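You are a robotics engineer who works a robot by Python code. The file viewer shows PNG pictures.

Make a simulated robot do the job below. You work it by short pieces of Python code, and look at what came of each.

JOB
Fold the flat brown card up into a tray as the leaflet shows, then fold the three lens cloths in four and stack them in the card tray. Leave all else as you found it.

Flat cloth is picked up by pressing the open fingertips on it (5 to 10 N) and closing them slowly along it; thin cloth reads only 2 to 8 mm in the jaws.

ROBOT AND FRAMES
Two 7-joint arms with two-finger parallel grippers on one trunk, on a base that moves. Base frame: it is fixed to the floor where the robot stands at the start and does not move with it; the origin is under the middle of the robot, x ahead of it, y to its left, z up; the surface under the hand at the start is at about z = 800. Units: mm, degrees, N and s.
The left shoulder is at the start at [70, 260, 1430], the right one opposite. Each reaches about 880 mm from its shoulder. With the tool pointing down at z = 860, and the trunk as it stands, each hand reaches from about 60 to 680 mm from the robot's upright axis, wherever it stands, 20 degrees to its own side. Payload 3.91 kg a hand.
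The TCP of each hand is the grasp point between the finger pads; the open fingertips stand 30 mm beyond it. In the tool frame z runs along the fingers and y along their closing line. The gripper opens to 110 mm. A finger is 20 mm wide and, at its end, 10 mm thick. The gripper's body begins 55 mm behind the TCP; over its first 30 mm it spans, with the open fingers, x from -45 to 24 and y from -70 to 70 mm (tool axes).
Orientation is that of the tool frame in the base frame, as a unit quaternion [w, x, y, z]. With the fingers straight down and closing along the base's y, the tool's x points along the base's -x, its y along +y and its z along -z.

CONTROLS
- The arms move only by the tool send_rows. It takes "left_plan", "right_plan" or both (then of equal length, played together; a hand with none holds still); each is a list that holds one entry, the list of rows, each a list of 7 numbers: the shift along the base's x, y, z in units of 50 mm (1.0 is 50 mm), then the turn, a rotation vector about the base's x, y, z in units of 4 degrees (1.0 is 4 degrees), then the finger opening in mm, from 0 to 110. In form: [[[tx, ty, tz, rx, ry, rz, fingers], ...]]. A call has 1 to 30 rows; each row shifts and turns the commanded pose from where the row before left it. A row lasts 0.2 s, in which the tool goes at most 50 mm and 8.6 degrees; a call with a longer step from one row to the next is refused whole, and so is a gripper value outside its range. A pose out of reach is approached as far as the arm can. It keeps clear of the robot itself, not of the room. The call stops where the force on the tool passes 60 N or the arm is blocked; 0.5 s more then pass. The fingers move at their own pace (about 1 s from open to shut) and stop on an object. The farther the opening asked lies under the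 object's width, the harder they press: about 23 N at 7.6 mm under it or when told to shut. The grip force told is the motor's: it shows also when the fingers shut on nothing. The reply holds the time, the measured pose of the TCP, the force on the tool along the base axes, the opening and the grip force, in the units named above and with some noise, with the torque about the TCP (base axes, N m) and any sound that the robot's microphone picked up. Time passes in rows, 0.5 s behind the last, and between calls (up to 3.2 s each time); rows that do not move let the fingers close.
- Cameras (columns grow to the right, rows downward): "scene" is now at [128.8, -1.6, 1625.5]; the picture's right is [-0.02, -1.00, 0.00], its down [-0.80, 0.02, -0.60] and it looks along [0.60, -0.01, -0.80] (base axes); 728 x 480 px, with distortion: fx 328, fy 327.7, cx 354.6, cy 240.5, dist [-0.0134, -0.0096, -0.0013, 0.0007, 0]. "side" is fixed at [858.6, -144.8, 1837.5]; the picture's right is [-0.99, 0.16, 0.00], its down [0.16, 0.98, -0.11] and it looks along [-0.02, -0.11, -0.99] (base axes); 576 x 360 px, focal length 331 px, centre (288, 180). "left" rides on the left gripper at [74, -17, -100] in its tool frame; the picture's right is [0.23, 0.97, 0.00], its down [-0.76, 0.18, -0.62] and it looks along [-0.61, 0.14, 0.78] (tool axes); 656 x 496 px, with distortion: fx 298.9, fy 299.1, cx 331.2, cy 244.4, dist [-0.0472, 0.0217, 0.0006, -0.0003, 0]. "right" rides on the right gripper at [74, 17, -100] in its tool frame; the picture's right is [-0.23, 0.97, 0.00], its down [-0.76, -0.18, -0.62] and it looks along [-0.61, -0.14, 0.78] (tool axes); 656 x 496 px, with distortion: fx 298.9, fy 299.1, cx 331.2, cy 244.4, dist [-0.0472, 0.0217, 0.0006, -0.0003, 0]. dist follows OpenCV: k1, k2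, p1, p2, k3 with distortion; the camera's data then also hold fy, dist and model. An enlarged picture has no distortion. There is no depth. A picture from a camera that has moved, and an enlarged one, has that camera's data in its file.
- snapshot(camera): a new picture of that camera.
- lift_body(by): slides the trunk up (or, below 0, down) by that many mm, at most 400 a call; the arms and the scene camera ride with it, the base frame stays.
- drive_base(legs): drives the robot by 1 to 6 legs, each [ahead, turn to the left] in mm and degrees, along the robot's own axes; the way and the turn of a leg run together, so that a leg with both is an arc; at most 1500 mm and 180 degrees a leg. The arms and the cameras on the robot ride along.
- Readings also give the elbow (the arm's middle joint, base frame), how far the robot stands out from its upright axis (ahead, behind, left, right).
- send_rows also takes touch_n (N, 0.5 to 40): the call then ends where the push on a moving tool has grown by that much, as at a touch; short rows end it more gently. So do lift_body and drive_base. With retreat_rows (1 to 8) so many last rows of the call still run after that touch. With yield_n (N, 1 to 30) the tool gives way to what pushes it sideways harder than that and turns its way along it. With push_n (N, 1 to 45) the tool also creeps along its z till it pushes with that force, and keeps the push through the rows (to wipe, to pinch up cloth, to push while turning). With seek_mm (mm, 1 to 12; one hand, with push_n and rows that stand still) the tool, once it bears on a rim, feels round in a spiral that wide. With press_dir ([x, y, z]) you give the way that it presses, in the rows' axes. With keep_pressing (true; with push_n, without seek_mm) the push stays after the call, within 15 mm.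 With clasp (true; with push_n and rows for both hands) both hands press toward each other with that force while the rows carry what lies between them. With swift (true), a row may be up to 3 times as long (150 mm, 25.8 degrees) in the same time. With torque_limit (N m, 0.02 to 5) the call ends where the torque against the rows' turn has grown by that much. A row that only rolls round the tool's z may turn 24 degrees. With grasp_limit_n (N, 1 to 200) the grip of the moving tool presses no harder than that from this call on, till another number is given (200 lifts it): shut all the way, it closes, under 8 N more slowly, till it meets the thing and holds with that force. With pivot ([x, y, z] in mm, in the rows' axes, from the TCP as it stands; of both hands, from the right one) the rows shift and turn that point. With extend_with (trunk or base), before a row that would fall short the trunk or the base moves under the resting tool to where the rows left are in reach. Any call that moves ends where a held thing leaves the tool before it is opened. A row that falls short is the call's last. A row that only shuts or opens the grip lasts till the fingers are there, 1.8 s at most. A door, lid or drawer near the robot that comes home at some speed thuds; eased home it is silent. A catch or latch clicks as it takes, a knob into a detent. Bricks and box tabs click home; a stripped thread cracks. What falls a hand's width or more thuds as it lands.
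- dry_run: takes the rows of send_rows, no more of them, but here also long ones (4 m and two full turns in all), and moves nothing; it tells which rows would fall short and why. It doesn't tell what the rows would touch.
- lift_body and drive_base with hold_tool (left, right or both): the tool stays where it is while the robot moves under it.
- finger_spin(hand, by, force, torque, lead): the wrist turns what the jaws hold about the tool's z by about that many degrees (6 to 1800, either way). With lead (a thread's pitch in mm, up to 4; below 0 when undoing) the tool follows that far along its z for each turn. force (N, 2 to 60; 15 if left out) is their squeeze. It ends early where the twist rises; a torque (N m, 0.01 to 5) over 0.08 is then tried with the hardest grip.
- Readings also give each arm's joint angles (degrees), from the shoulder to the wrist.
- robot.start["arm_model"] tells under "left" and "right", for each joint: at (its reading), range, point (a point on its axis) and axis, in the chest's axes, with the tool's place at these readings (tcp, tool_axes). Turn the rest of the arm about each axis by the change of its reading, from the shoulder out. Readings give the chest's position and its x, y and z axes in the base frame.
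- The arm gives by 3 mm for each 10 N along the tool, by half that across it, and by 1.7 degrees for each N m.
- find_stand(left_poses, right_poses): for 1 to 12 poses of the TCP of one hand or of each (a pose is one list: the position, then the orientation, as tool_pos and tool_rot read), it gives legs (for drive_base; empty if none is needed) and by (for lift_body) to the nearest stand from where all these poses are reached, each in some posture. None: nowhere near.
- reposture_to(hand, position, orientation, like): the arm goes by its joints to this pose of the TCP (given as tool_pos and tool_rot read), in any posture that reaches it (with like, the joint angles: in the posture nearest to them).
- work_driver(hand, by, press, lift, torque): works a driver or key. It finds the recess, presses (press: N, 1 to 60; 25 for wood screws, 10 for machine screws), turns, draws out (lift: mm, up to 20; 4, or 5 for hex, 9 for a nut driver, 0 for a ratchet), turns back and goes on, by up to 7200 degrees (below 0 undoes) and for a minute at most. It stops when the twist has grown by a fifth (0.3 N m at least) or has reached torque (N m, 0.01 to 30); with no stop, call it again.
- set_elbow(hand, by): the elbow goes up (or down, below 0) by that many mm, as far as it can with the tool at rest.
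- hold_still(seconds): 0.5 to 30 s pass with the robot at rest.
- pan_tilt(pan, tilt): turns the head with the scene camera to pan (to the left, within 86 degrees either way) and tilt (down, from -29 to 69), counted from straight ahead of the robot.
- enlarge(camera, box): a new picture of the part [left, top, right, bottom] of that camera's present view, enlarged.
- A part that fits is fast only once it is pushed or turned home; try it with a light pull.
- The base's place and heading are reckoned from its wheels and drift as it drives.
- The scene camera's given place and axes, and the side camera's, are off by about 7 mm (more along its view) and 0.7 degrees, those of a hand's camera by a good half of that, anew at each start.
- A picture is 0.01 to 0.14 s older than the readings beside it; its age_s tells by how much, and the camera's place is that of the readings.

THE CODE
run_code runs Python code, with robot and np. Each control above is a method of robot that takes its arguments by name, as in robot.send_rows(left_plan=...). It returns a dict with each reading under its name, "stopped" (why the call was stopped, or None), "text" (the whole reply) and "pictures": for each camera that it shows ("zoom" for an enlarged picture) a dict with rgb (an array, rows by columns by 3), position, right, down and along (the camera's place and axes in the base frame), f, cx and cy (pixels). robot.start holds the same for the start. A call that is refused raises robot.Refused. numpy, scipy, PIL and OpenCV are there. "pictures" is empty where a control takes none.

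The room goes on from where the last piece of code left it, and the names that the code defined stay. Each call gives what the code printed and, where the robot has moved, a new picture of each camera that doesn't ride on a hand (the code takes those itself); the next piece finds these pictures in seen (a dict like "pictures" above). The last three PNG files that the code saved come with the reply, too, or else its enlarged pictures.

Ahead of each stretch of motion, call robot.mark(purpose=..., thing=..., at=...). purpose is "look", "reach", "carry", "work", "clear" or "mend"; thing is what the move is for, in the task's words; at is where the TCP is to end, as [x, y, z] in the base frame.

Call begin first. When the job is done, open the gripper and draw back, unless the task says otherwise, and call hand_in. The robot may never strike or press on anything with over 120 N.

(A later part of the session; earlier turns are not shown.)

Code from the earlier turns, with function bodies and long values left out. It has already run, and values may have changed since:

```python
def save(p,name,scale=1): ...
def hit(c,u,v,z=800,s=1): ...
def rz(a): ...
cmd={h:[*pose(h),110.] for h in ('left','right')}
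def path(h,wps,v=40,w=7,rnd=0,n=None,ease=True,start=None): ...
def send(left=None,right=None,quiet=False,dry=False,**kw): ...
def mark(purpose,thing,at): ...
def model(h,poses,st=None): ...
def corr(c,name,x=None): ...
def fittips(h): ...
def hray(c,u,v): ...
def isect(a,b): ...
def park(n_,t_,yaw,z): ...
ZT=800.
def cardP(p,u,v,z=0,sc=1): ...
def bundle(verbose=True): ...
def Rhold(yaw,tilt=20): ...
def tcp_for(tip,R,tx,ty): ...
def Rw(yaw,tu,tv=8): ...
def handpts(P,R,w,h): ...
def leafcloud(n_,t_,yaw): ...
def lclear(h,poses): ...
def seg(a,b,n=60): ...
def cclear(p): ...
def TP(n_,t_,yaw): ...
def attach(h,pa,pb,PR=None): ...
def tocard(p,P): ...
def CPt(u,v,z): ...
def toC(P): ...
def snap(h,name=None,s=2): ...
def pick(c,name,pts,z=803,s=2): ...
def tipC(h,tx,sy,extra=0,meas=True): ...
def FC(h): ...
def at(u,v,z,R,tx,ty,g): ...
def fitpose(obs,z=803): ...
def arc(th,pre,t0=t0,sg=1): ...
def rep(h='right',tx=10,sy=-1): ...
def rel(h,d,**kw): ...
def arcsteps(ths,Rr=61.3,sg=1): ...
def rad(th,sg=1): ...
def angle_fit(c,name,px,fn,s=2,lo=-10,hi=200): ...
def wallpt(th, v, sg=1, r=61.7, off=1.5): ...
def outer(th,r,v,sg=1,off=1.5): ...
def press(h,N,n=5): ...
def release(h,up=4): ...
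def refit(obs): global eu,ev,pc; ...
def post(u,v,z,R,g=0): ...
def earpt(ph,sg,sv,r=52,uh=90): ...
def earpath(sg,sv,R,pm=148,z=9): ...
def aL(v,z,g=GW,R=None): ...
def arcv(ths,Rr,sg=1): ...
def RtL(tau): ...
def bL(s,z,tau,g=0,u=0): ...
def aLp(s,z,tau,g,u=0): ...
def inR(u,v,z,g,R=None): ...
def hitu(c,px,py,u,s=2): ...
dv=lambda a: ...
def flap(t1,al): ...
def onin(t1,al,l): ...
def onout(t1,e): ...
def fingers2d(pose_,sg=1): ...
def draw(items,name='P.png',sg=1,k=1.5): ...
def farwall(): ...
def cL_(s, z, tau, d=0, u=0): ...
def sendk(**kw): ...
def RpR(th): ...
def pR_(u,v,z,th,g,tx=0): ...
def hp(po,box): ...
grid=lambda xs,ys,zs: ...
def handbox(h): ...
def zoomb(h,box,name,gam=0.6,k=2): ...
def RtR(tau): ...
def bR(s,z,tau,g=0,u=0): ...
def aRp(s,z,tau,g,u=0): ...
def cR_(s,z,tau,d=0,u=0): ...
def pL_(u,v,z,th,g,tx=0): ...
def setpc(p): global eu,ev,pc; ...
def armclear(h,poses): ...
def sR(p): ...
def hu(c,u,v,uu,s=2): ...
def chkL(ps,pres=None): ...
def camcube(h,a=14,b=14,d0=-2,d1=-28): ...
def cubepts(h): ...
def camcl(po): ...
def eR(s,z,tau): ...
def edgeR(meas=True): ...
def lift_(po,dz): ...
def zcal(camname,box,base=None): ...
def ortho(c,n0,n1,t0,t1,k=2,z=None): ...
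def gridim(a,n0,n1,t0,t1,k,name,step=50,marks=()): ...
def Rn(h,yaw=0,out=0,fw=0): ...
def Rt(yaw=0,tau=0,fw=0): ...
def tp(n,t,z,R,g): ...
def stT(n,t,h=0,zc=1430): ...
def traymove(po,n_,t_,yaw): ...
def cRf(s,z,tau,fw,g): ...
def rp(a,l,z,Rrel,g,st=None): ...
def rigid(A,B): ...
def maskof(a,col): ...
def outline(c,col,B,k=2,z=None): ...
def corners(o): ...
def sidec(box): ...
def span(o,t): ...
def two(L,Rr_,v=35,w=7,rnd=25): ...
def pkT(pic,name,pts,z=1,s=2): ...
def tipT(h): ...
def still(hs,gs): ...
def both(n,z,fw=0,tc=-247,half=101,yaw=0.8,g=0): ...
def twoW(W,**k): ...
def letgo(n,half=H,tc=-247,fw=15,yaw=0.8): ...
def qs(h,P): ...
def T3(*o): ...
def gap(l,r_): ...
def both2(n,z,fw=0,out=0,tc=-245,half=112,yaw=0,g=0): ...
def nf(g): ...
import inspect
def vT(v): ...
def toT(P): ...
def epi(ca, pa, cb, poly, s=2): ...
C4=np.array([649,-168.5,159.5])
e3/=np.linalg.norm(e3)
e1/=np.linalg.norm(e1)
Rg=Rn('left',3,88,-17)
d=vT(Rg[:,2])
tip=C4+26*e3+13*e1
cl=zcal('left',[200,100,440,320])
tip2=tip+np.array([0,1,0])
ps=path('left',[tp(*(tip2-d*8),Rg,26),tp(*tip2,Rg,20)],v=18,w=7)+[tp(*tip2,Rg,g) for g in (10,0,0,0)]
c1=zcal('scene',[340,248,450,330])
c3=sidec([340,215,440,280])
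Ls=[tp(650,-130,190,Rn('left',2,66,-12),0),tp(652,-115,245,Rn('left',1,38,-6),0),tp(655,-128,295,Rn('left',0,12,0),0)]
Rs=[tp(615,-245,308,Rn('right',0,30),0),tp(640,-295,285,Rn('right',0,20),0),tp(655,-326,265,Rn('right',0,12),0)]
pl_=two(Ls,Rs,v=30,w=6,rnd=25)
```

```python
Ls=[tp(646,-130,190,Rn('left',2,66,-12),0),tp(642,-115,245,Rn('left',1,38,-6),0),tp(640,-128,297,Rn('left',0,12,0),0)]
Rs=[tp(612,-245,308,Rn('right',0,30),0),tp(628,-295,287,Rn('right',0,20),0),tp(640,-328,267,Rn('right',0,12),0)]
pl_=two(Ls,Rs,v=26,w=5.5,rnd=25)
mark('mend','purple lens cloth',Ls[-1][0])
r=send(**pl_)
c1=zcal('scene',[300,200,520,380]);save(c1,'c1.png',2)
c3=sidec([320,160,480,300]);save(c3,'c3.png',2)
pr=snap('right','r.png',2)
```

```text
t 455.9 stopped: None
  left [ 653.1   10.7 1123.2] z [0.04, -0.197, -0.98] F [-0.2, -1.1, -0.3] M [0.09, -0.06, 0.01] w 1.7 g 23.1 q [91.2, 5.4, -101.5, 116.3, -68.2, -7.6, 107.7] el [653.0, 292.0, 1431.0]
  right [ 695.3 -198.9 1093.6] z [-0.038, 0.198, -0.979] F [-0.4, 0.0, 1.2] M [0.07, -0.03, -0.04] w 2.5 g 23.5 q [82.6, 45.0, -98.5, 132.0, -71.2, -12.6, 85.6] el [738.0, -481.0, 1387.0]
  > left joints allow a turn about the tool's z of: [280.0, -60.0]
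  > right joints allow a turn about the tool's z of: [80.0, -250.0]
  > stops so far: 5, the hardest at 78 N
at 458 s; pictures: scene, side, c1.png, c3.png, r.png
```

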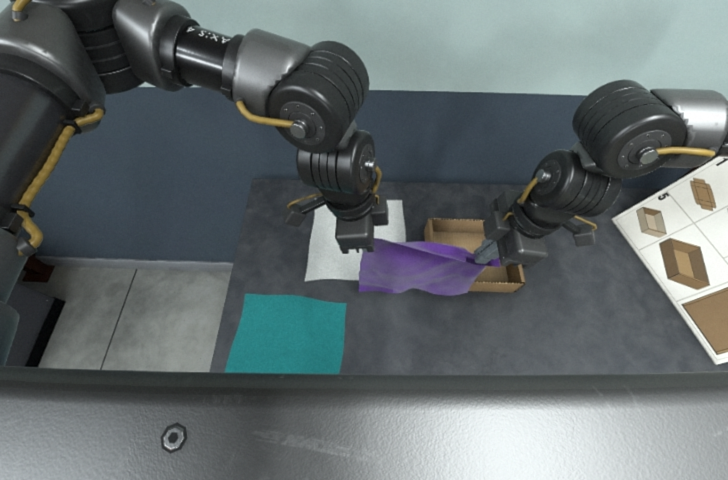

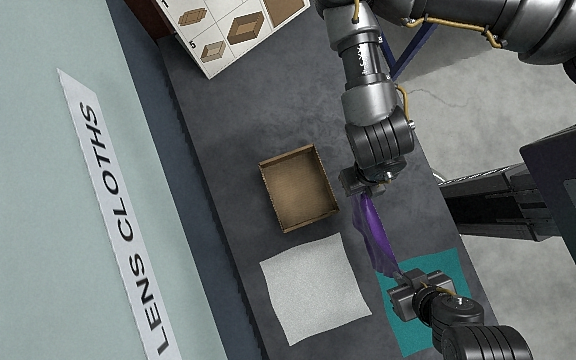

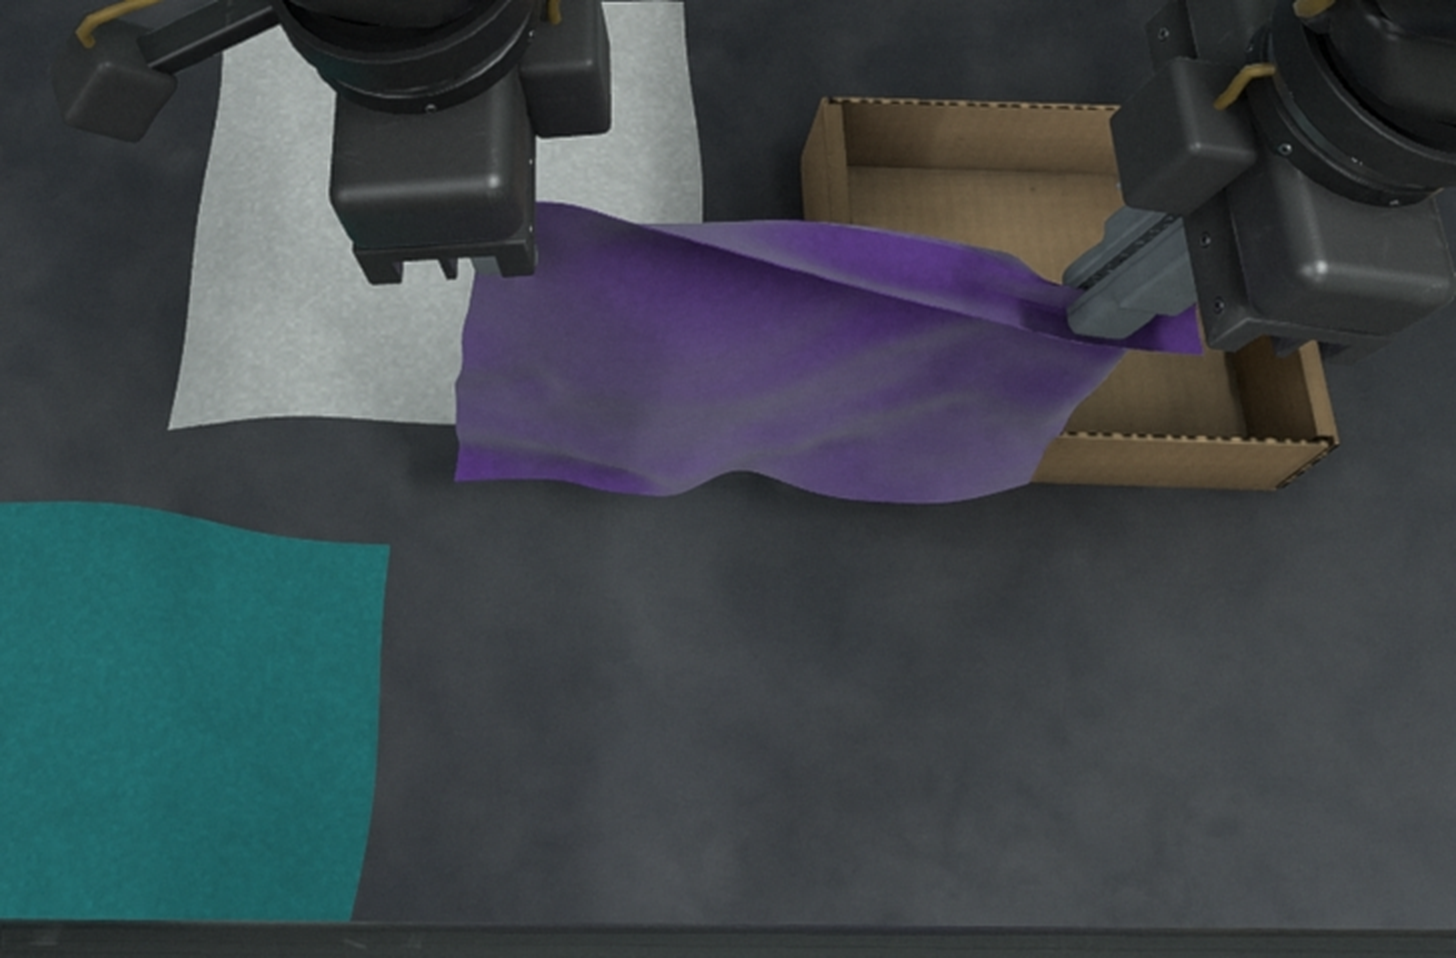

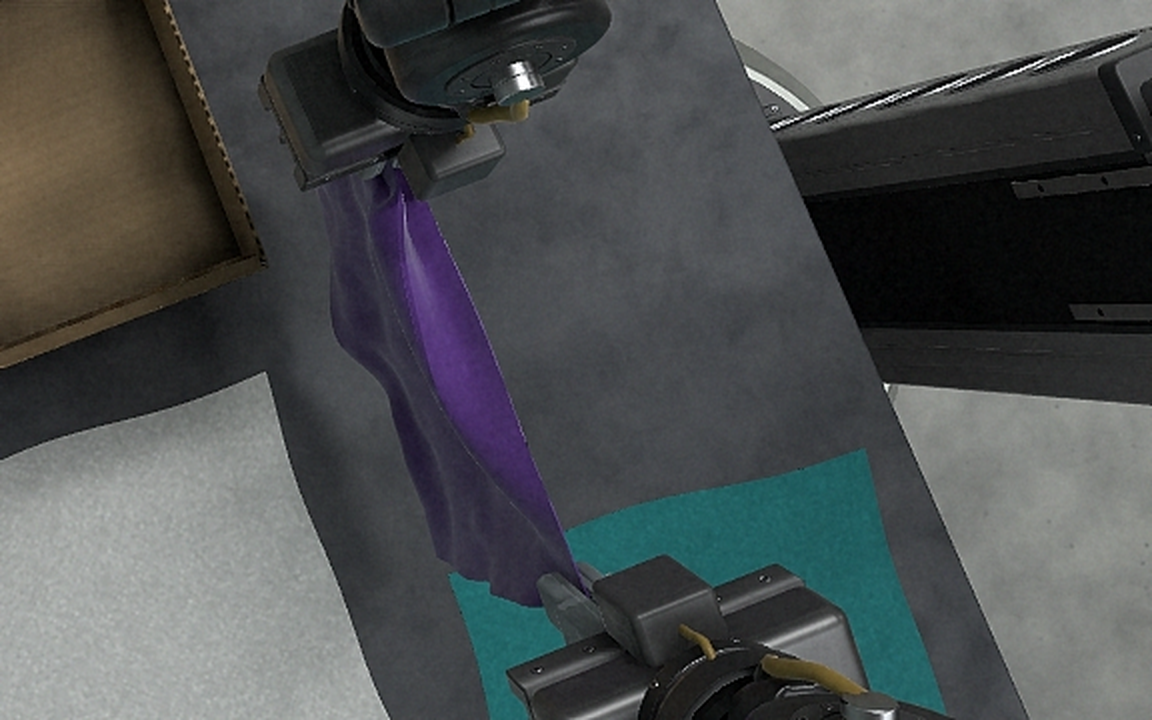

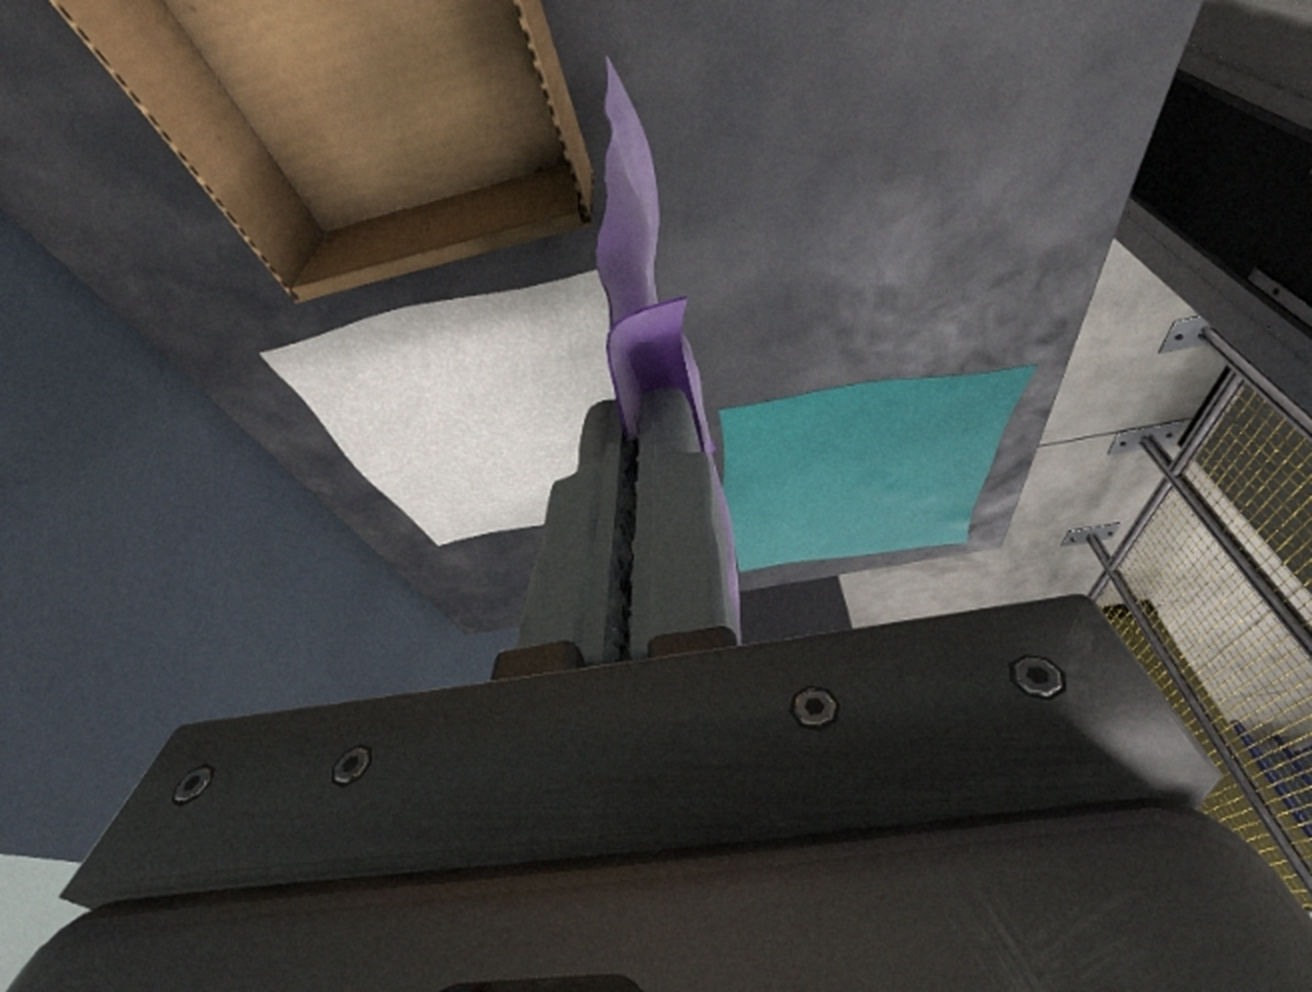

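```python
PR=corr(pr,'right')
print('c3',T3((c1,456,481,2),(c3,437,555,2)),'c2',T3((c1,1032,483,2),(PR,607,57,2)),'c1',T3((c1,1201,353,2),(PR,686,297,2)))
print('table edge',[toT(hit(c3,u,v,ZT,2)).round() for u,v in [(716,0),(1030,720)]])
print(tipT('left'),tipT('right'))
def LR(nl,zl,nr,zr,g=0,fw=0,out=10,tl=-126,tr=-327): return tp(nl,tl,zl,Rn('left',0,out,fw),g),tp(nr,tr,zr,Rn('right',0,out,fw),g)
W=[LR(634,235,634,205),LR(540,140,545,115),LR(440,42,462,24),LR(402,7,431,7)]
pl_=twoW(W,v=26,w=6,rnd=20)
print(len(pl_['left']),[round(float(np.linalg.norm((a[0]+a[1]@[0,0,30])-(b[0]+b[1]@[0,0,30])))) for a,b in zip(pl_['left'],pl_['right'])],min(gap(a,b) for a,b in zip(pl_['left'],pl_['right'])))
send(**pl_,dry=True)
for h in ('left','right'):
    m=model(h,pl_[h]);print(h,[x[0].round() for x in m[::4]],m[-1][0].round(),round(max(x[1] for x in m),1))
```

```text
c3 ([642.8, -111.3, 61.6], [2.4, 2.4]) c2 ([641.8, -363.1, 81.0], [0.4, 0.4]) c1 ([622.8, -361.6, 263.8], [0.1, 0.1])
table edge [array([ 343., -342.,    0.]), array([342., 117.,   0.])]
[ 641.9 -126.9  293.8] [ 641.2 -328.6  264.2]
17 [202, 202, 203, 202, 202, 202, 202, 202, 202, 202, 202, 203, 203, 203, 203, 203, 203] 136
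every row is in reach
left [array([  90.,    5., -102.,  116.,  -68.,   -9.,  108.]), array([  81.,    2., -109.,  114.,  -66.,  -20.,  107.]), array([  70.,   -2., -117.,  114.,  -64.,  -33.,  110.]), array([  58.,   -4., -125.,  109.,  -59.,  -44.,  107.]), array([  48.,   -6., -131.,  102.,  -50.,  -51.,  100.])] [  48.   -6. -131.  102.  -50.  -51.  100.] 0.0
right [array([ 82.,  45., -99., 132., -71., -14.,  85.]), array([  71.,   43., -103.,  128.,  -66.,  -26.,   80.]), array([  59.,   43., -107.,  127.,  -59.,  -39.,   74.]), array([  45.,   44., -109.,  121.,  -43.,  -48.,   57.]), array([  34.,   44., -112.,  117.,  -24.,  -53.,   41.])] [  34.   44. -112.  117.  -24.  -53.   41.] 0.0
at 458 s; pictures: scene, side
```

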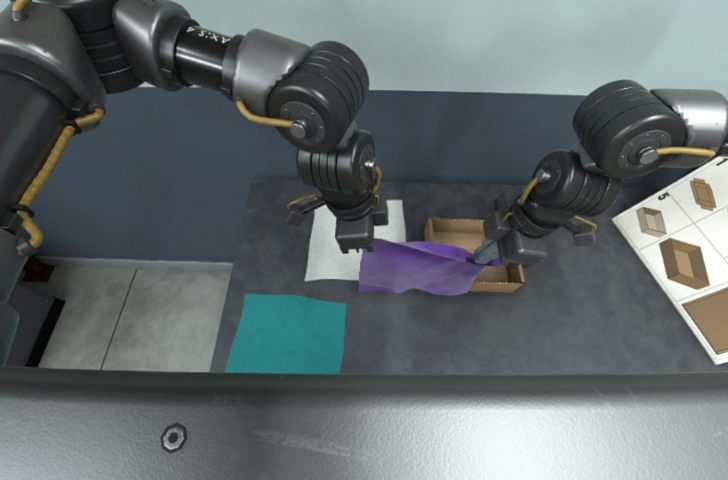

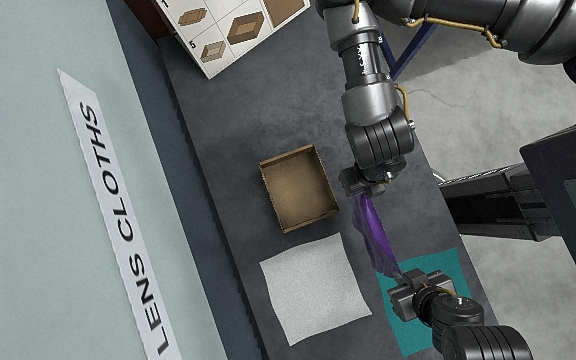

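```python
def LR(nl,zl,nr,zr,g=0,fw=0,out=10,tl=-127,tr=-326): return tp(nl,tl,zl,Rn('left',0,out,fw),g),tp(nr,tr,zr,Rn('right',0,out,fw),g)
W=[LR(642,250,642,210),LR(535,140,542,103),LR(436,38,460,20,out=6),LR(394,7,432,6,out=3)]
pl_=twoW(W,v=24,w=6,rnd=20)
print(len(pl_['left']),[round(float(np.linalg.norm((a[0]+a[1]@[0,0,30])-(b[0]+b[1]@[0,0,30])))) for a,b in zip(pl_['left'],pl_['right'])],min(gap(a,b) for a,b in zip(pl_['left'],pl_['right'])))
d_=send(**pl_,dry=True)
if 'every row is in reach' in d_['text']:
    mark('mend','purple lens cloth',W[-1][1][0])
    r=send(**pl_)
    c1=zcal('scene',[300,240,500,380]);save(c1,'c1.png',2)
    c3=sidec([340,160,480,300]);save(c3,'c3.png',2)
    pr=snap('right','r.png',2)
    print(tipT('left'),tipT('right'))
```

```text
18 [202, 201, 201, 201, 201, 201, 201, 201, 201, 201, 201, 202, 202, 202, 202, 202, 203, 203] 109
every row is in reach
t 461.7 stopped: None
  left [411.9 -42.4 834.1] z [0.007, -0.045, -0.999] F [0.2, -0.2, 0.2] M [0.04, -0.02, 0.0] w 1.7 g 23.6 q [43.3, -8.8, -125.1, 96.8, -67.1, -49.3, 107.6] el [538.0, 174.0, 1148.0]
  right [ 489.9 -234.7  833.5] z [-0.011, 0.043, -0.999] F [-0.2, -0.7, 1.2] M [0.11, -0.03, -0.01] w 2.5 g 22.9 q [38.1, 35.8, -113.6, 115.0, -44.1, -58.2, 62.6] el [633.0, -457.0, 1168.0]
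  > left joints allow a turn about the tool's z of: [80.0, -80.0]
  > right joints allow a turn about the tool's z of: [310.0, -250.0]
  > stops so far: 5, the hardest at 78 N
[ 394.9 -125.7    4.1] [ 432.6 -327.1    3.5]
at 462 s; pictures: scene, side, c1.png, c3.png, r.png
```

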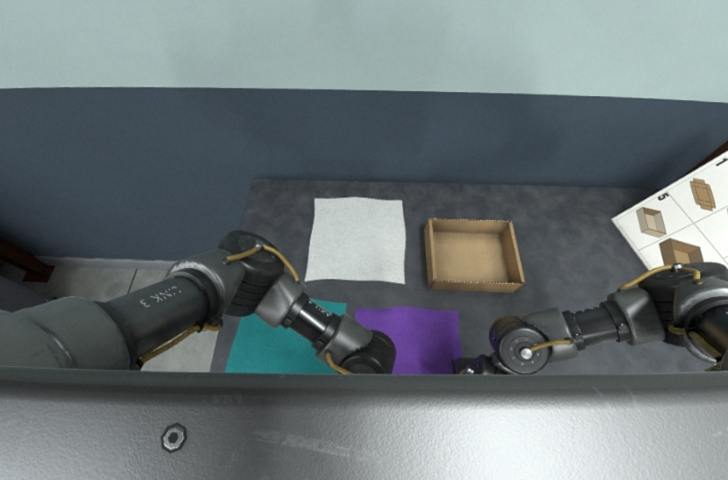

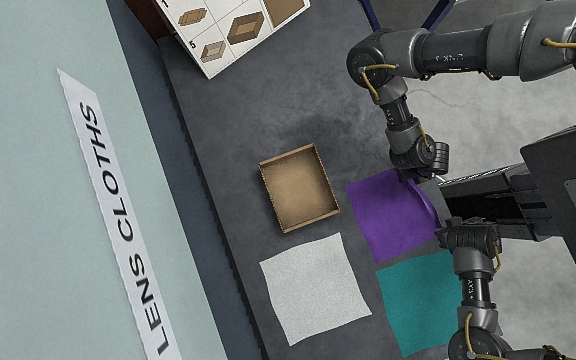

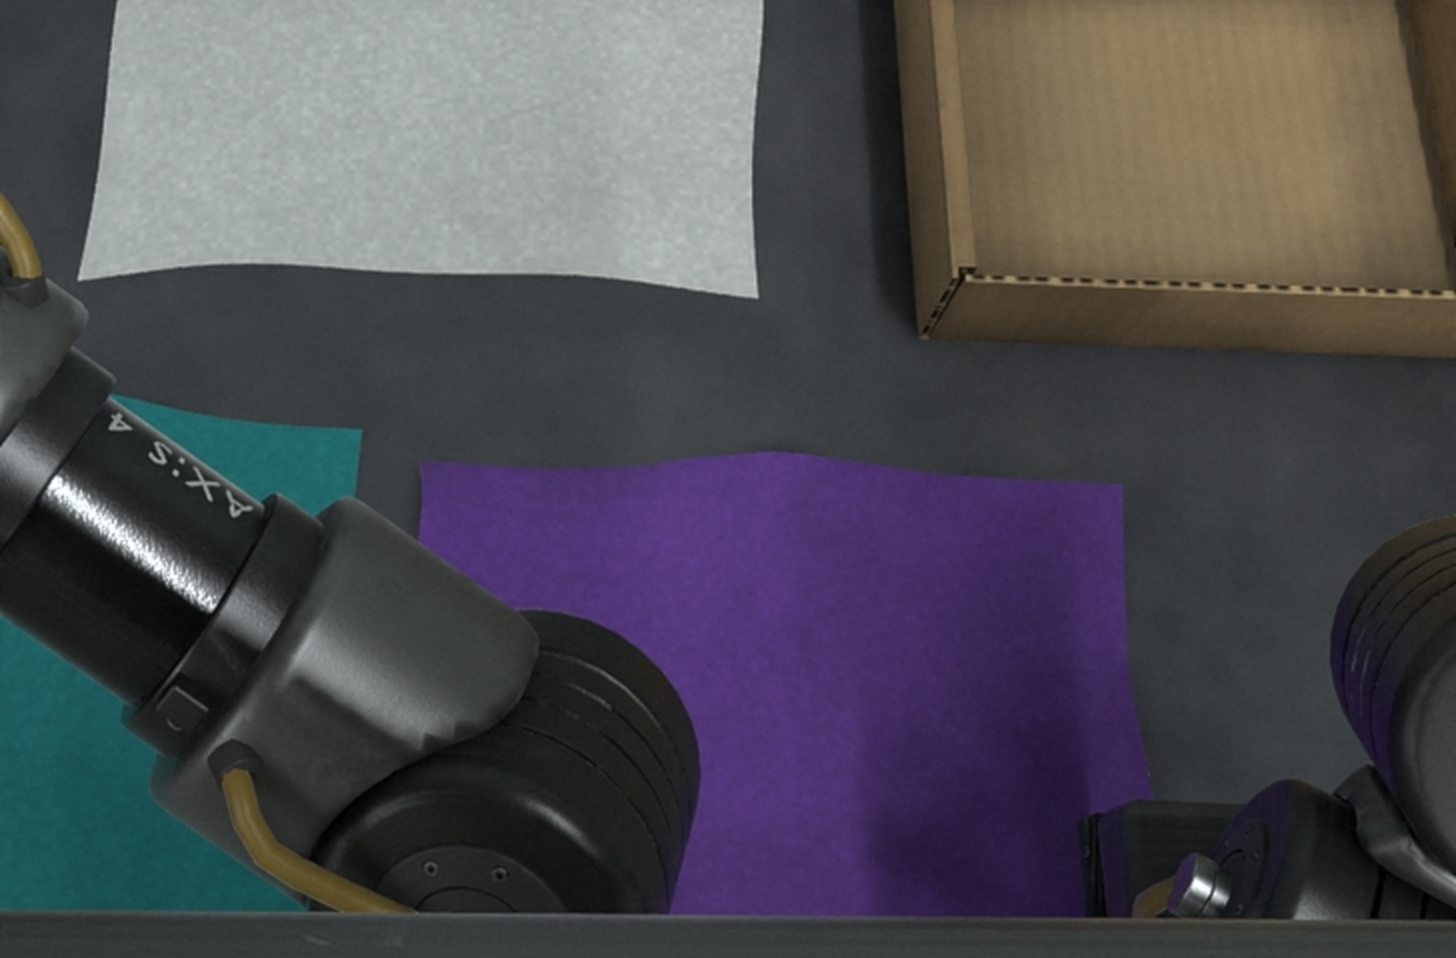

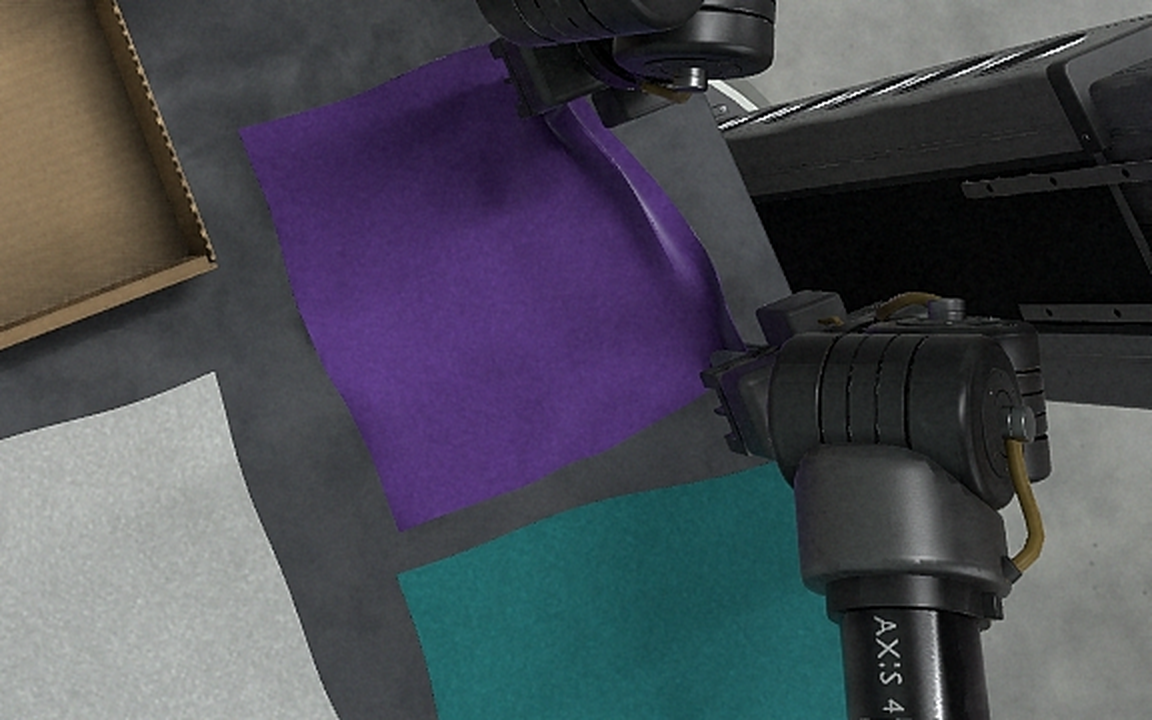

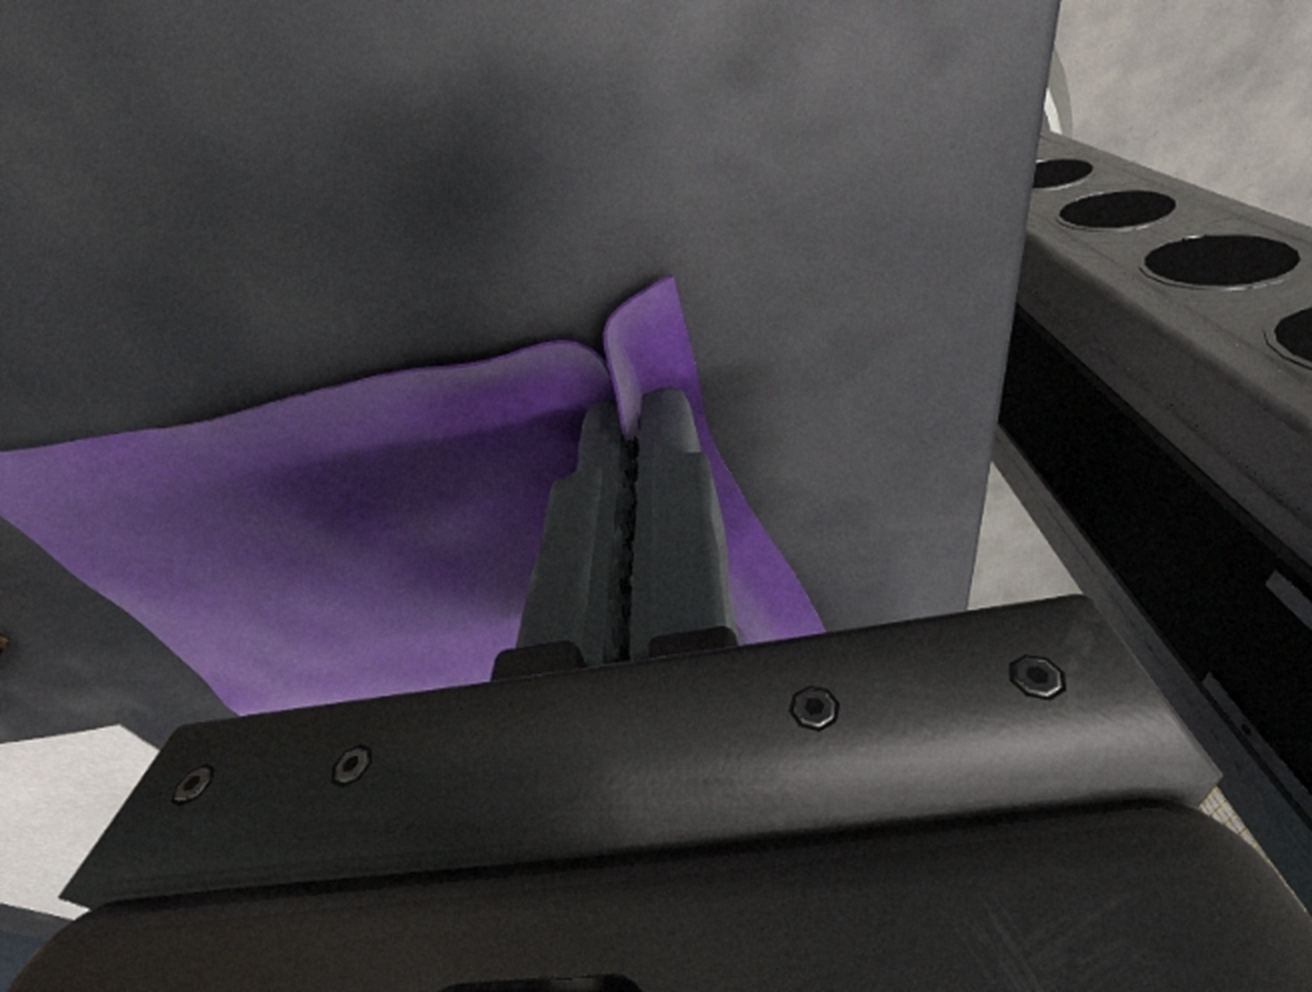

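```python
gl=[0,0,0,6,12,18,24,30,36,38,38];gr=[0,0,0,8,16,24,32,40,46,50,50]
Lp=[tp(394-max(0,a-2)/2,-127,5.5,Rn('left',0,3),a) for a in gl];Rp=[tp(432-max(0,a-2)/2,-326,4.5,Rn('right',0,3),a) for a in gr]
mark('clear','purple lens cloth',Rp[-1][0])
r=send(left=Lp,right=Rp,push_n=4)
print(tipT('left'),tipT('right'))
pl=snap('left','l.png',2);pr=snap('right','r.png',2)
c3=sidec([340,160,480,300]);save(c3,'c3.png',2)
```

```text
t 464.1 stopped: None
  left [395.3 -46.7 831.6] z [0.006, -0.046, -0.999] F [0.9, -0.7, 4.1] M [0.12, -0.11, -0.02] w 36.3 g 0.1 q [41.2, -9.4, -125.7, 96.6, -67.9, -51.1, 108.9] el [528.0, 168.0, 1140.0]
  right [ 467.2 -239.2  831.8] z [-0.007, 0.039, -0.999] F [0.8, -0.6, 5.3] M [0.05, -0.07, 0.01] w 50.0 g 0.0 q [35.4, 36.0, -114.7, 115.8, -40.8, -61.6, 60.5] el [621.0, -461.0, 1160.0]
  > left joints allow a turn about the tool's z of: [60.0, -260.0]
  > right joints allow a turn about the tool's z of: [300.0, -250.0]
  > stops so far: 5, the hardest at 78 N
[ 377.7 -126.6    1.6] [ 409.6 -327.1    1.8]
at 464 s; pictures: scene, side, l.png, r.png, c3.png
```

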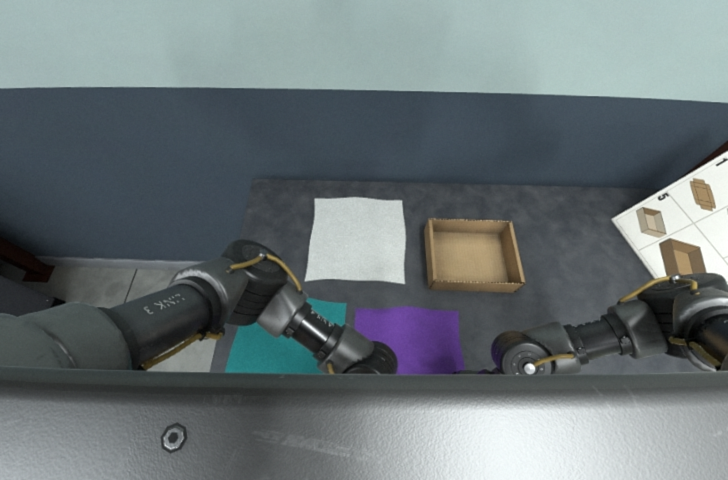

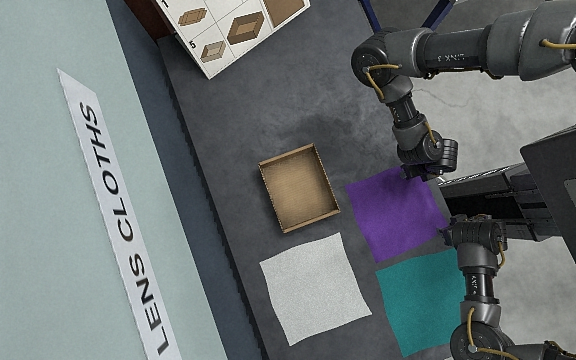

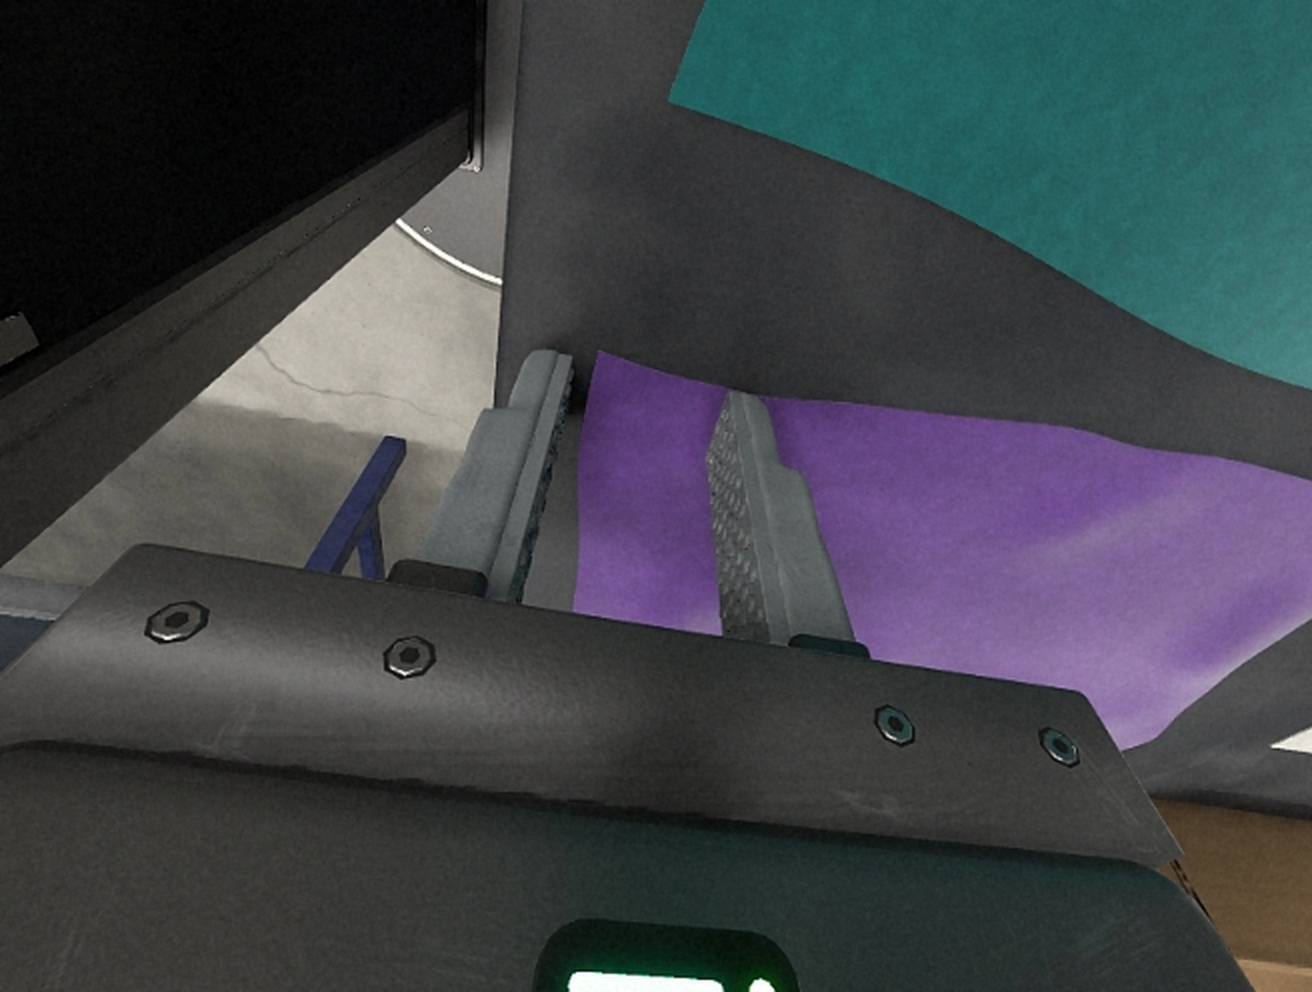

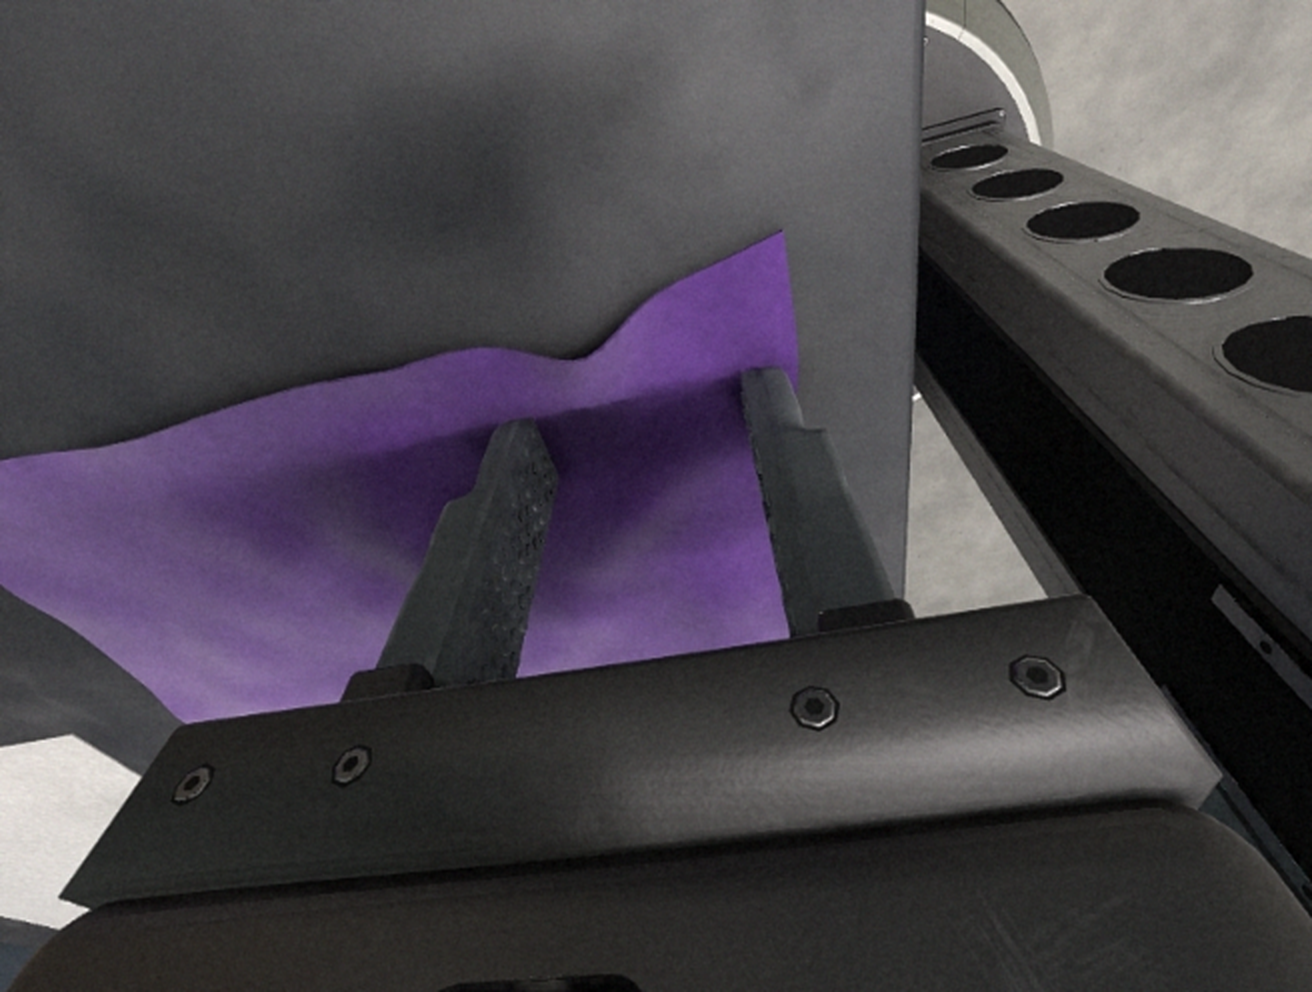

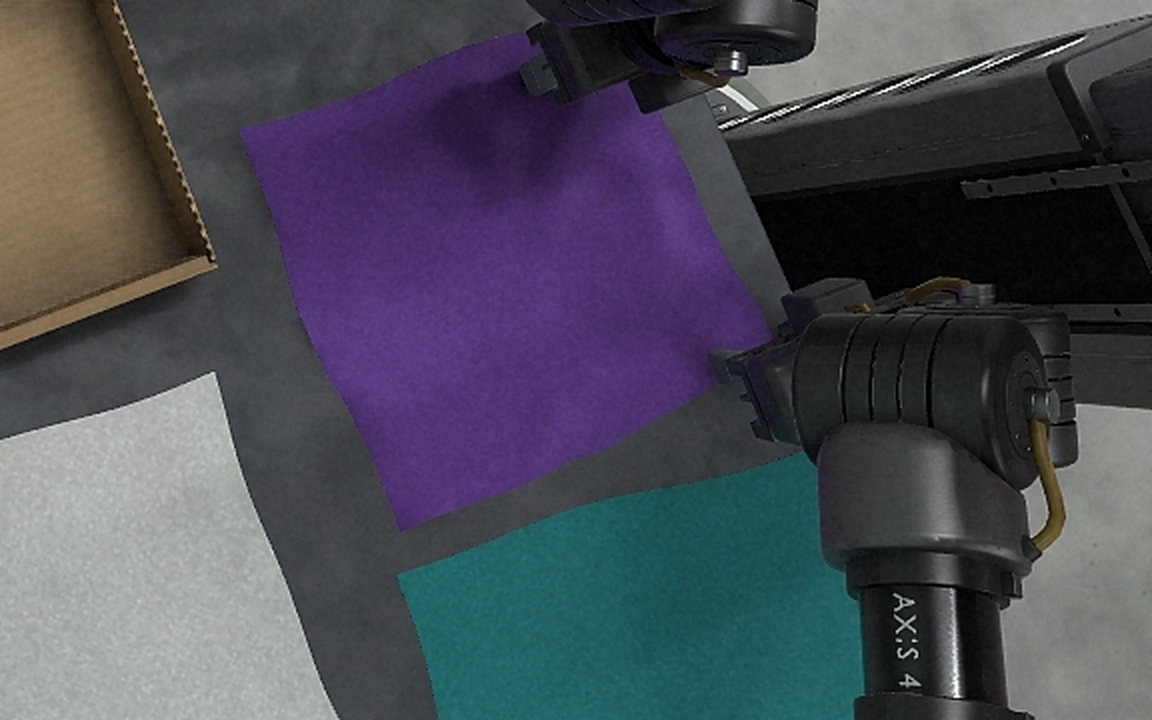

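```python
print('c4',pkT(pl,'left',[(598,351),(727,390),(1075,427),(1310,480),(578,480),(574,605)]))
print('c1',pkT(pr,'right',[(783,231),(797,380),(790,630),(485,348),(250,404),(5,460)]))
print('side',[toT(hit(c3,u,v,ZT+1,2))[:2].round(1).tolist() for u,v in [(240,128),(401,530),(272,205),(302,325),(350,410),(560,466),(712,385),(400,77),(520,35),(665,115),(715,240),(770,335)]])
c1=zcal('scene',[300,240,500,380])
a=ortho(c1,440,700,-420,-60,3,1);gridim(a,440,700,-420,-60,3,'o.png',20)
a=ortho(c3,340,700,-420,-60,3,1);gridim(a,340,700,-420,-60,3,'o2.png',20)
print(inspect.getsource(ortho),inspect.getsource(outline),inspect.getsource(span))
```

```text
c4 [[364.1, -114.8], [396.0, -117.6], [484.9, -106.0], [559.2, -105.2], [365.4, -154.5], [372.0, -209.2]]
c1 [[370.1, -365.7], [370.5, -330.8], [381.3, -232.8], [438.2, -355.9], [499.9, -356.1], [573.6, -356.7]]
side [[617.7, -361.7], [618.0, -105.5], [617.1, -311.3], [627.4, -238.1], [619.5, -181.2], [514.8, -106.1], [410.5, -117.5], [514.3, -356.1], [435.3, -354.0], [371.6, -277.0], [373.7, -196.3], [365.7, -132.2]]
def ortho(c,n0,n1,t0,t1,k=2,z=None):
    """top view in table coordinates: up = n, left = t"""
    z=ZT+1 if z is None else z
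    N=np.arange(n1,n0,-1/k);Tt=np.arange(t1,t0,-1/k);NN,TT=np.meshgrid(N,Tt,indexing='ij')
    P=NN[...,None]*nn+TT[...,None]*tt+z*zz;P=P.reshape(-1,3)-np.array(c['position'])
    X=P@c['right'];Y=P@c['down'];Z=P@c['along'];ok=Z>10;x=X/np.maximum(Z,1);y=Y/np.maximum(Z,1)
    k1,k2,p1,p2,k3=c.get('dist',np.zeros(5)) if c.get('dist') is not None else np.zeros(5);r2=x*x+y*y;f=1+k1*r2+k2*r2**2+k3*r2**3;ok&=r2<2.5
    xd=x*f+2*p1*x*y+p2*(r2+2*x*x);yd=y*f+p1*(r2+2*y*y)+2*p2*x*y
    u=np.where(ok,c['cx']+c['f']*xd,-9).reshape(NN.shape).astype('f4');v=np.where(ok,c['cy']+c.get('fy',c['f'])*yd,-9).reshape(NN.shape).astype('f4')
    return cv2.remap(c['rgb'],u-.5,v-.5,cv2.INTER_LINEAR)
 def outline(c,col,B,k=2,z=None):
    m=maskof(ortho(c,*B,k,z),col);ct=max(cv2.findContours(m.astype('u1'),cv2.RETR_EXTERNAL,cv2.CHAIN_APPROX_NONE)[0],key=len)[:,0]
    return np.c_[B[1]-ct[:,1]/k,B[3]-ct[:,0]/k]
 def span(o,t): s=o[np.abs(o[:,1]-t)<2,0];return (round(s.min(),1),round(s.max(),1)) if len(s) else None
at 464 s; pictures: o.png, o2.png
```

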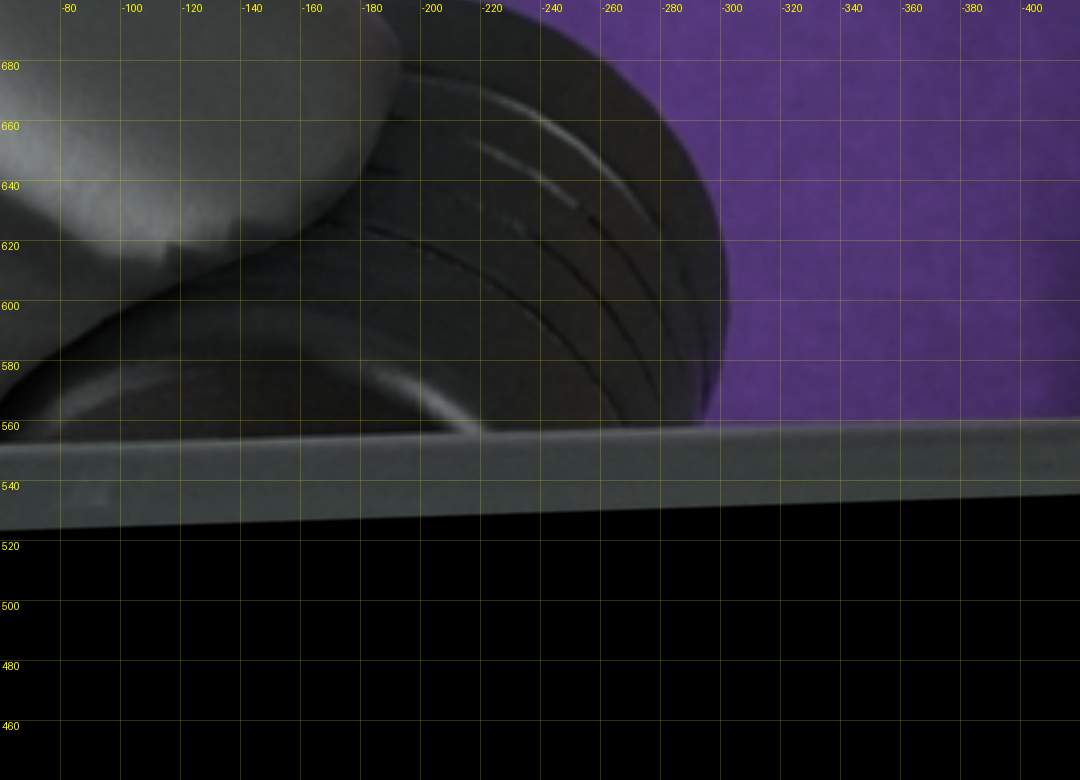

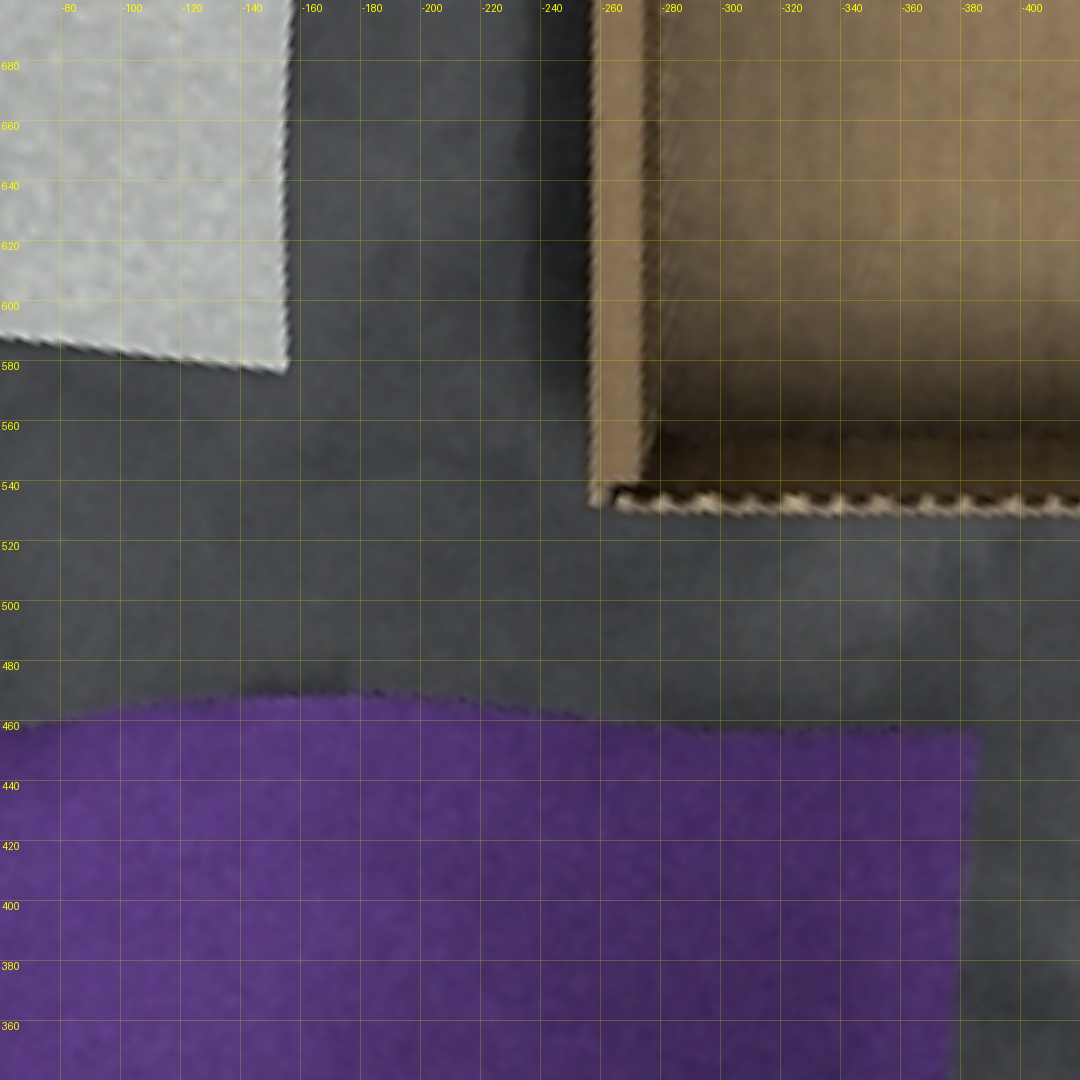

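```python
W=[(tp(380,-127,22,Rn('left',0,2),42),tp(412,-326,22,Rn('right',0,2),50)),both(470,28,0,-231,95,0,50),both(491.5,8,0,-231,95,0,50)]
pl_=twoW(W,v=30,w=6,rnd=12)
print(len(pl_['left']),min(gap(a,b) for a,b in zip(pl_['left'],pl_['right'])))
d_=send(**pl_,dry=True)
if 'every row is in reach' in d_['text']:
    mark('reach','purple lens cloth',W[-1][1][0])
    r=send(**pl_)
    print(tipT('left'),tipT('right'))
    pl=snap('left','l.png',2);pr=snap('right','r.png',2)
    c3=sidec([340,160,480,300]);save(c3,'c3.png',2)
```

```text
7 90
every row is in reach
t 466.0 stopped: None
  left [508.5 -34.2 837.4] z [-0.004, -0.005, -1.0] F [-0.2, -0.6, 0.1] M [0.07, -0.04, 0.0] w 49.8 g 0.1 q [50.1, -7.7, -118.6, 87.9, -65.9, -38.4, 95.9] el [571.0, 187.0, 1180.0]
  right [ 546.4 -220.5  837.3] z [-0.005, 0.004, -1.0] F [-0.2, -0.5, 0.8] M [0.07, -0.01, 0.01] w 50.0 g 0.1 q [42.4, 33.4, -107.9, 110.6, -56.5, -51.5, 69.1] el [656.0, -436.0, 1178.0]
  > left joints allow a turn about the tool's z of: [120.0, -90.0]
  > right joints allow a turn about the tool's z of: [110.0, -260.0]
  > stops so far: 5, the hardest at 78 N
[ 491.1 -135.9    7.4] [ 490.8 -325.7    7.3]
at 466 s; pictures: scene, side, l.png, r.png, c3.png
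```

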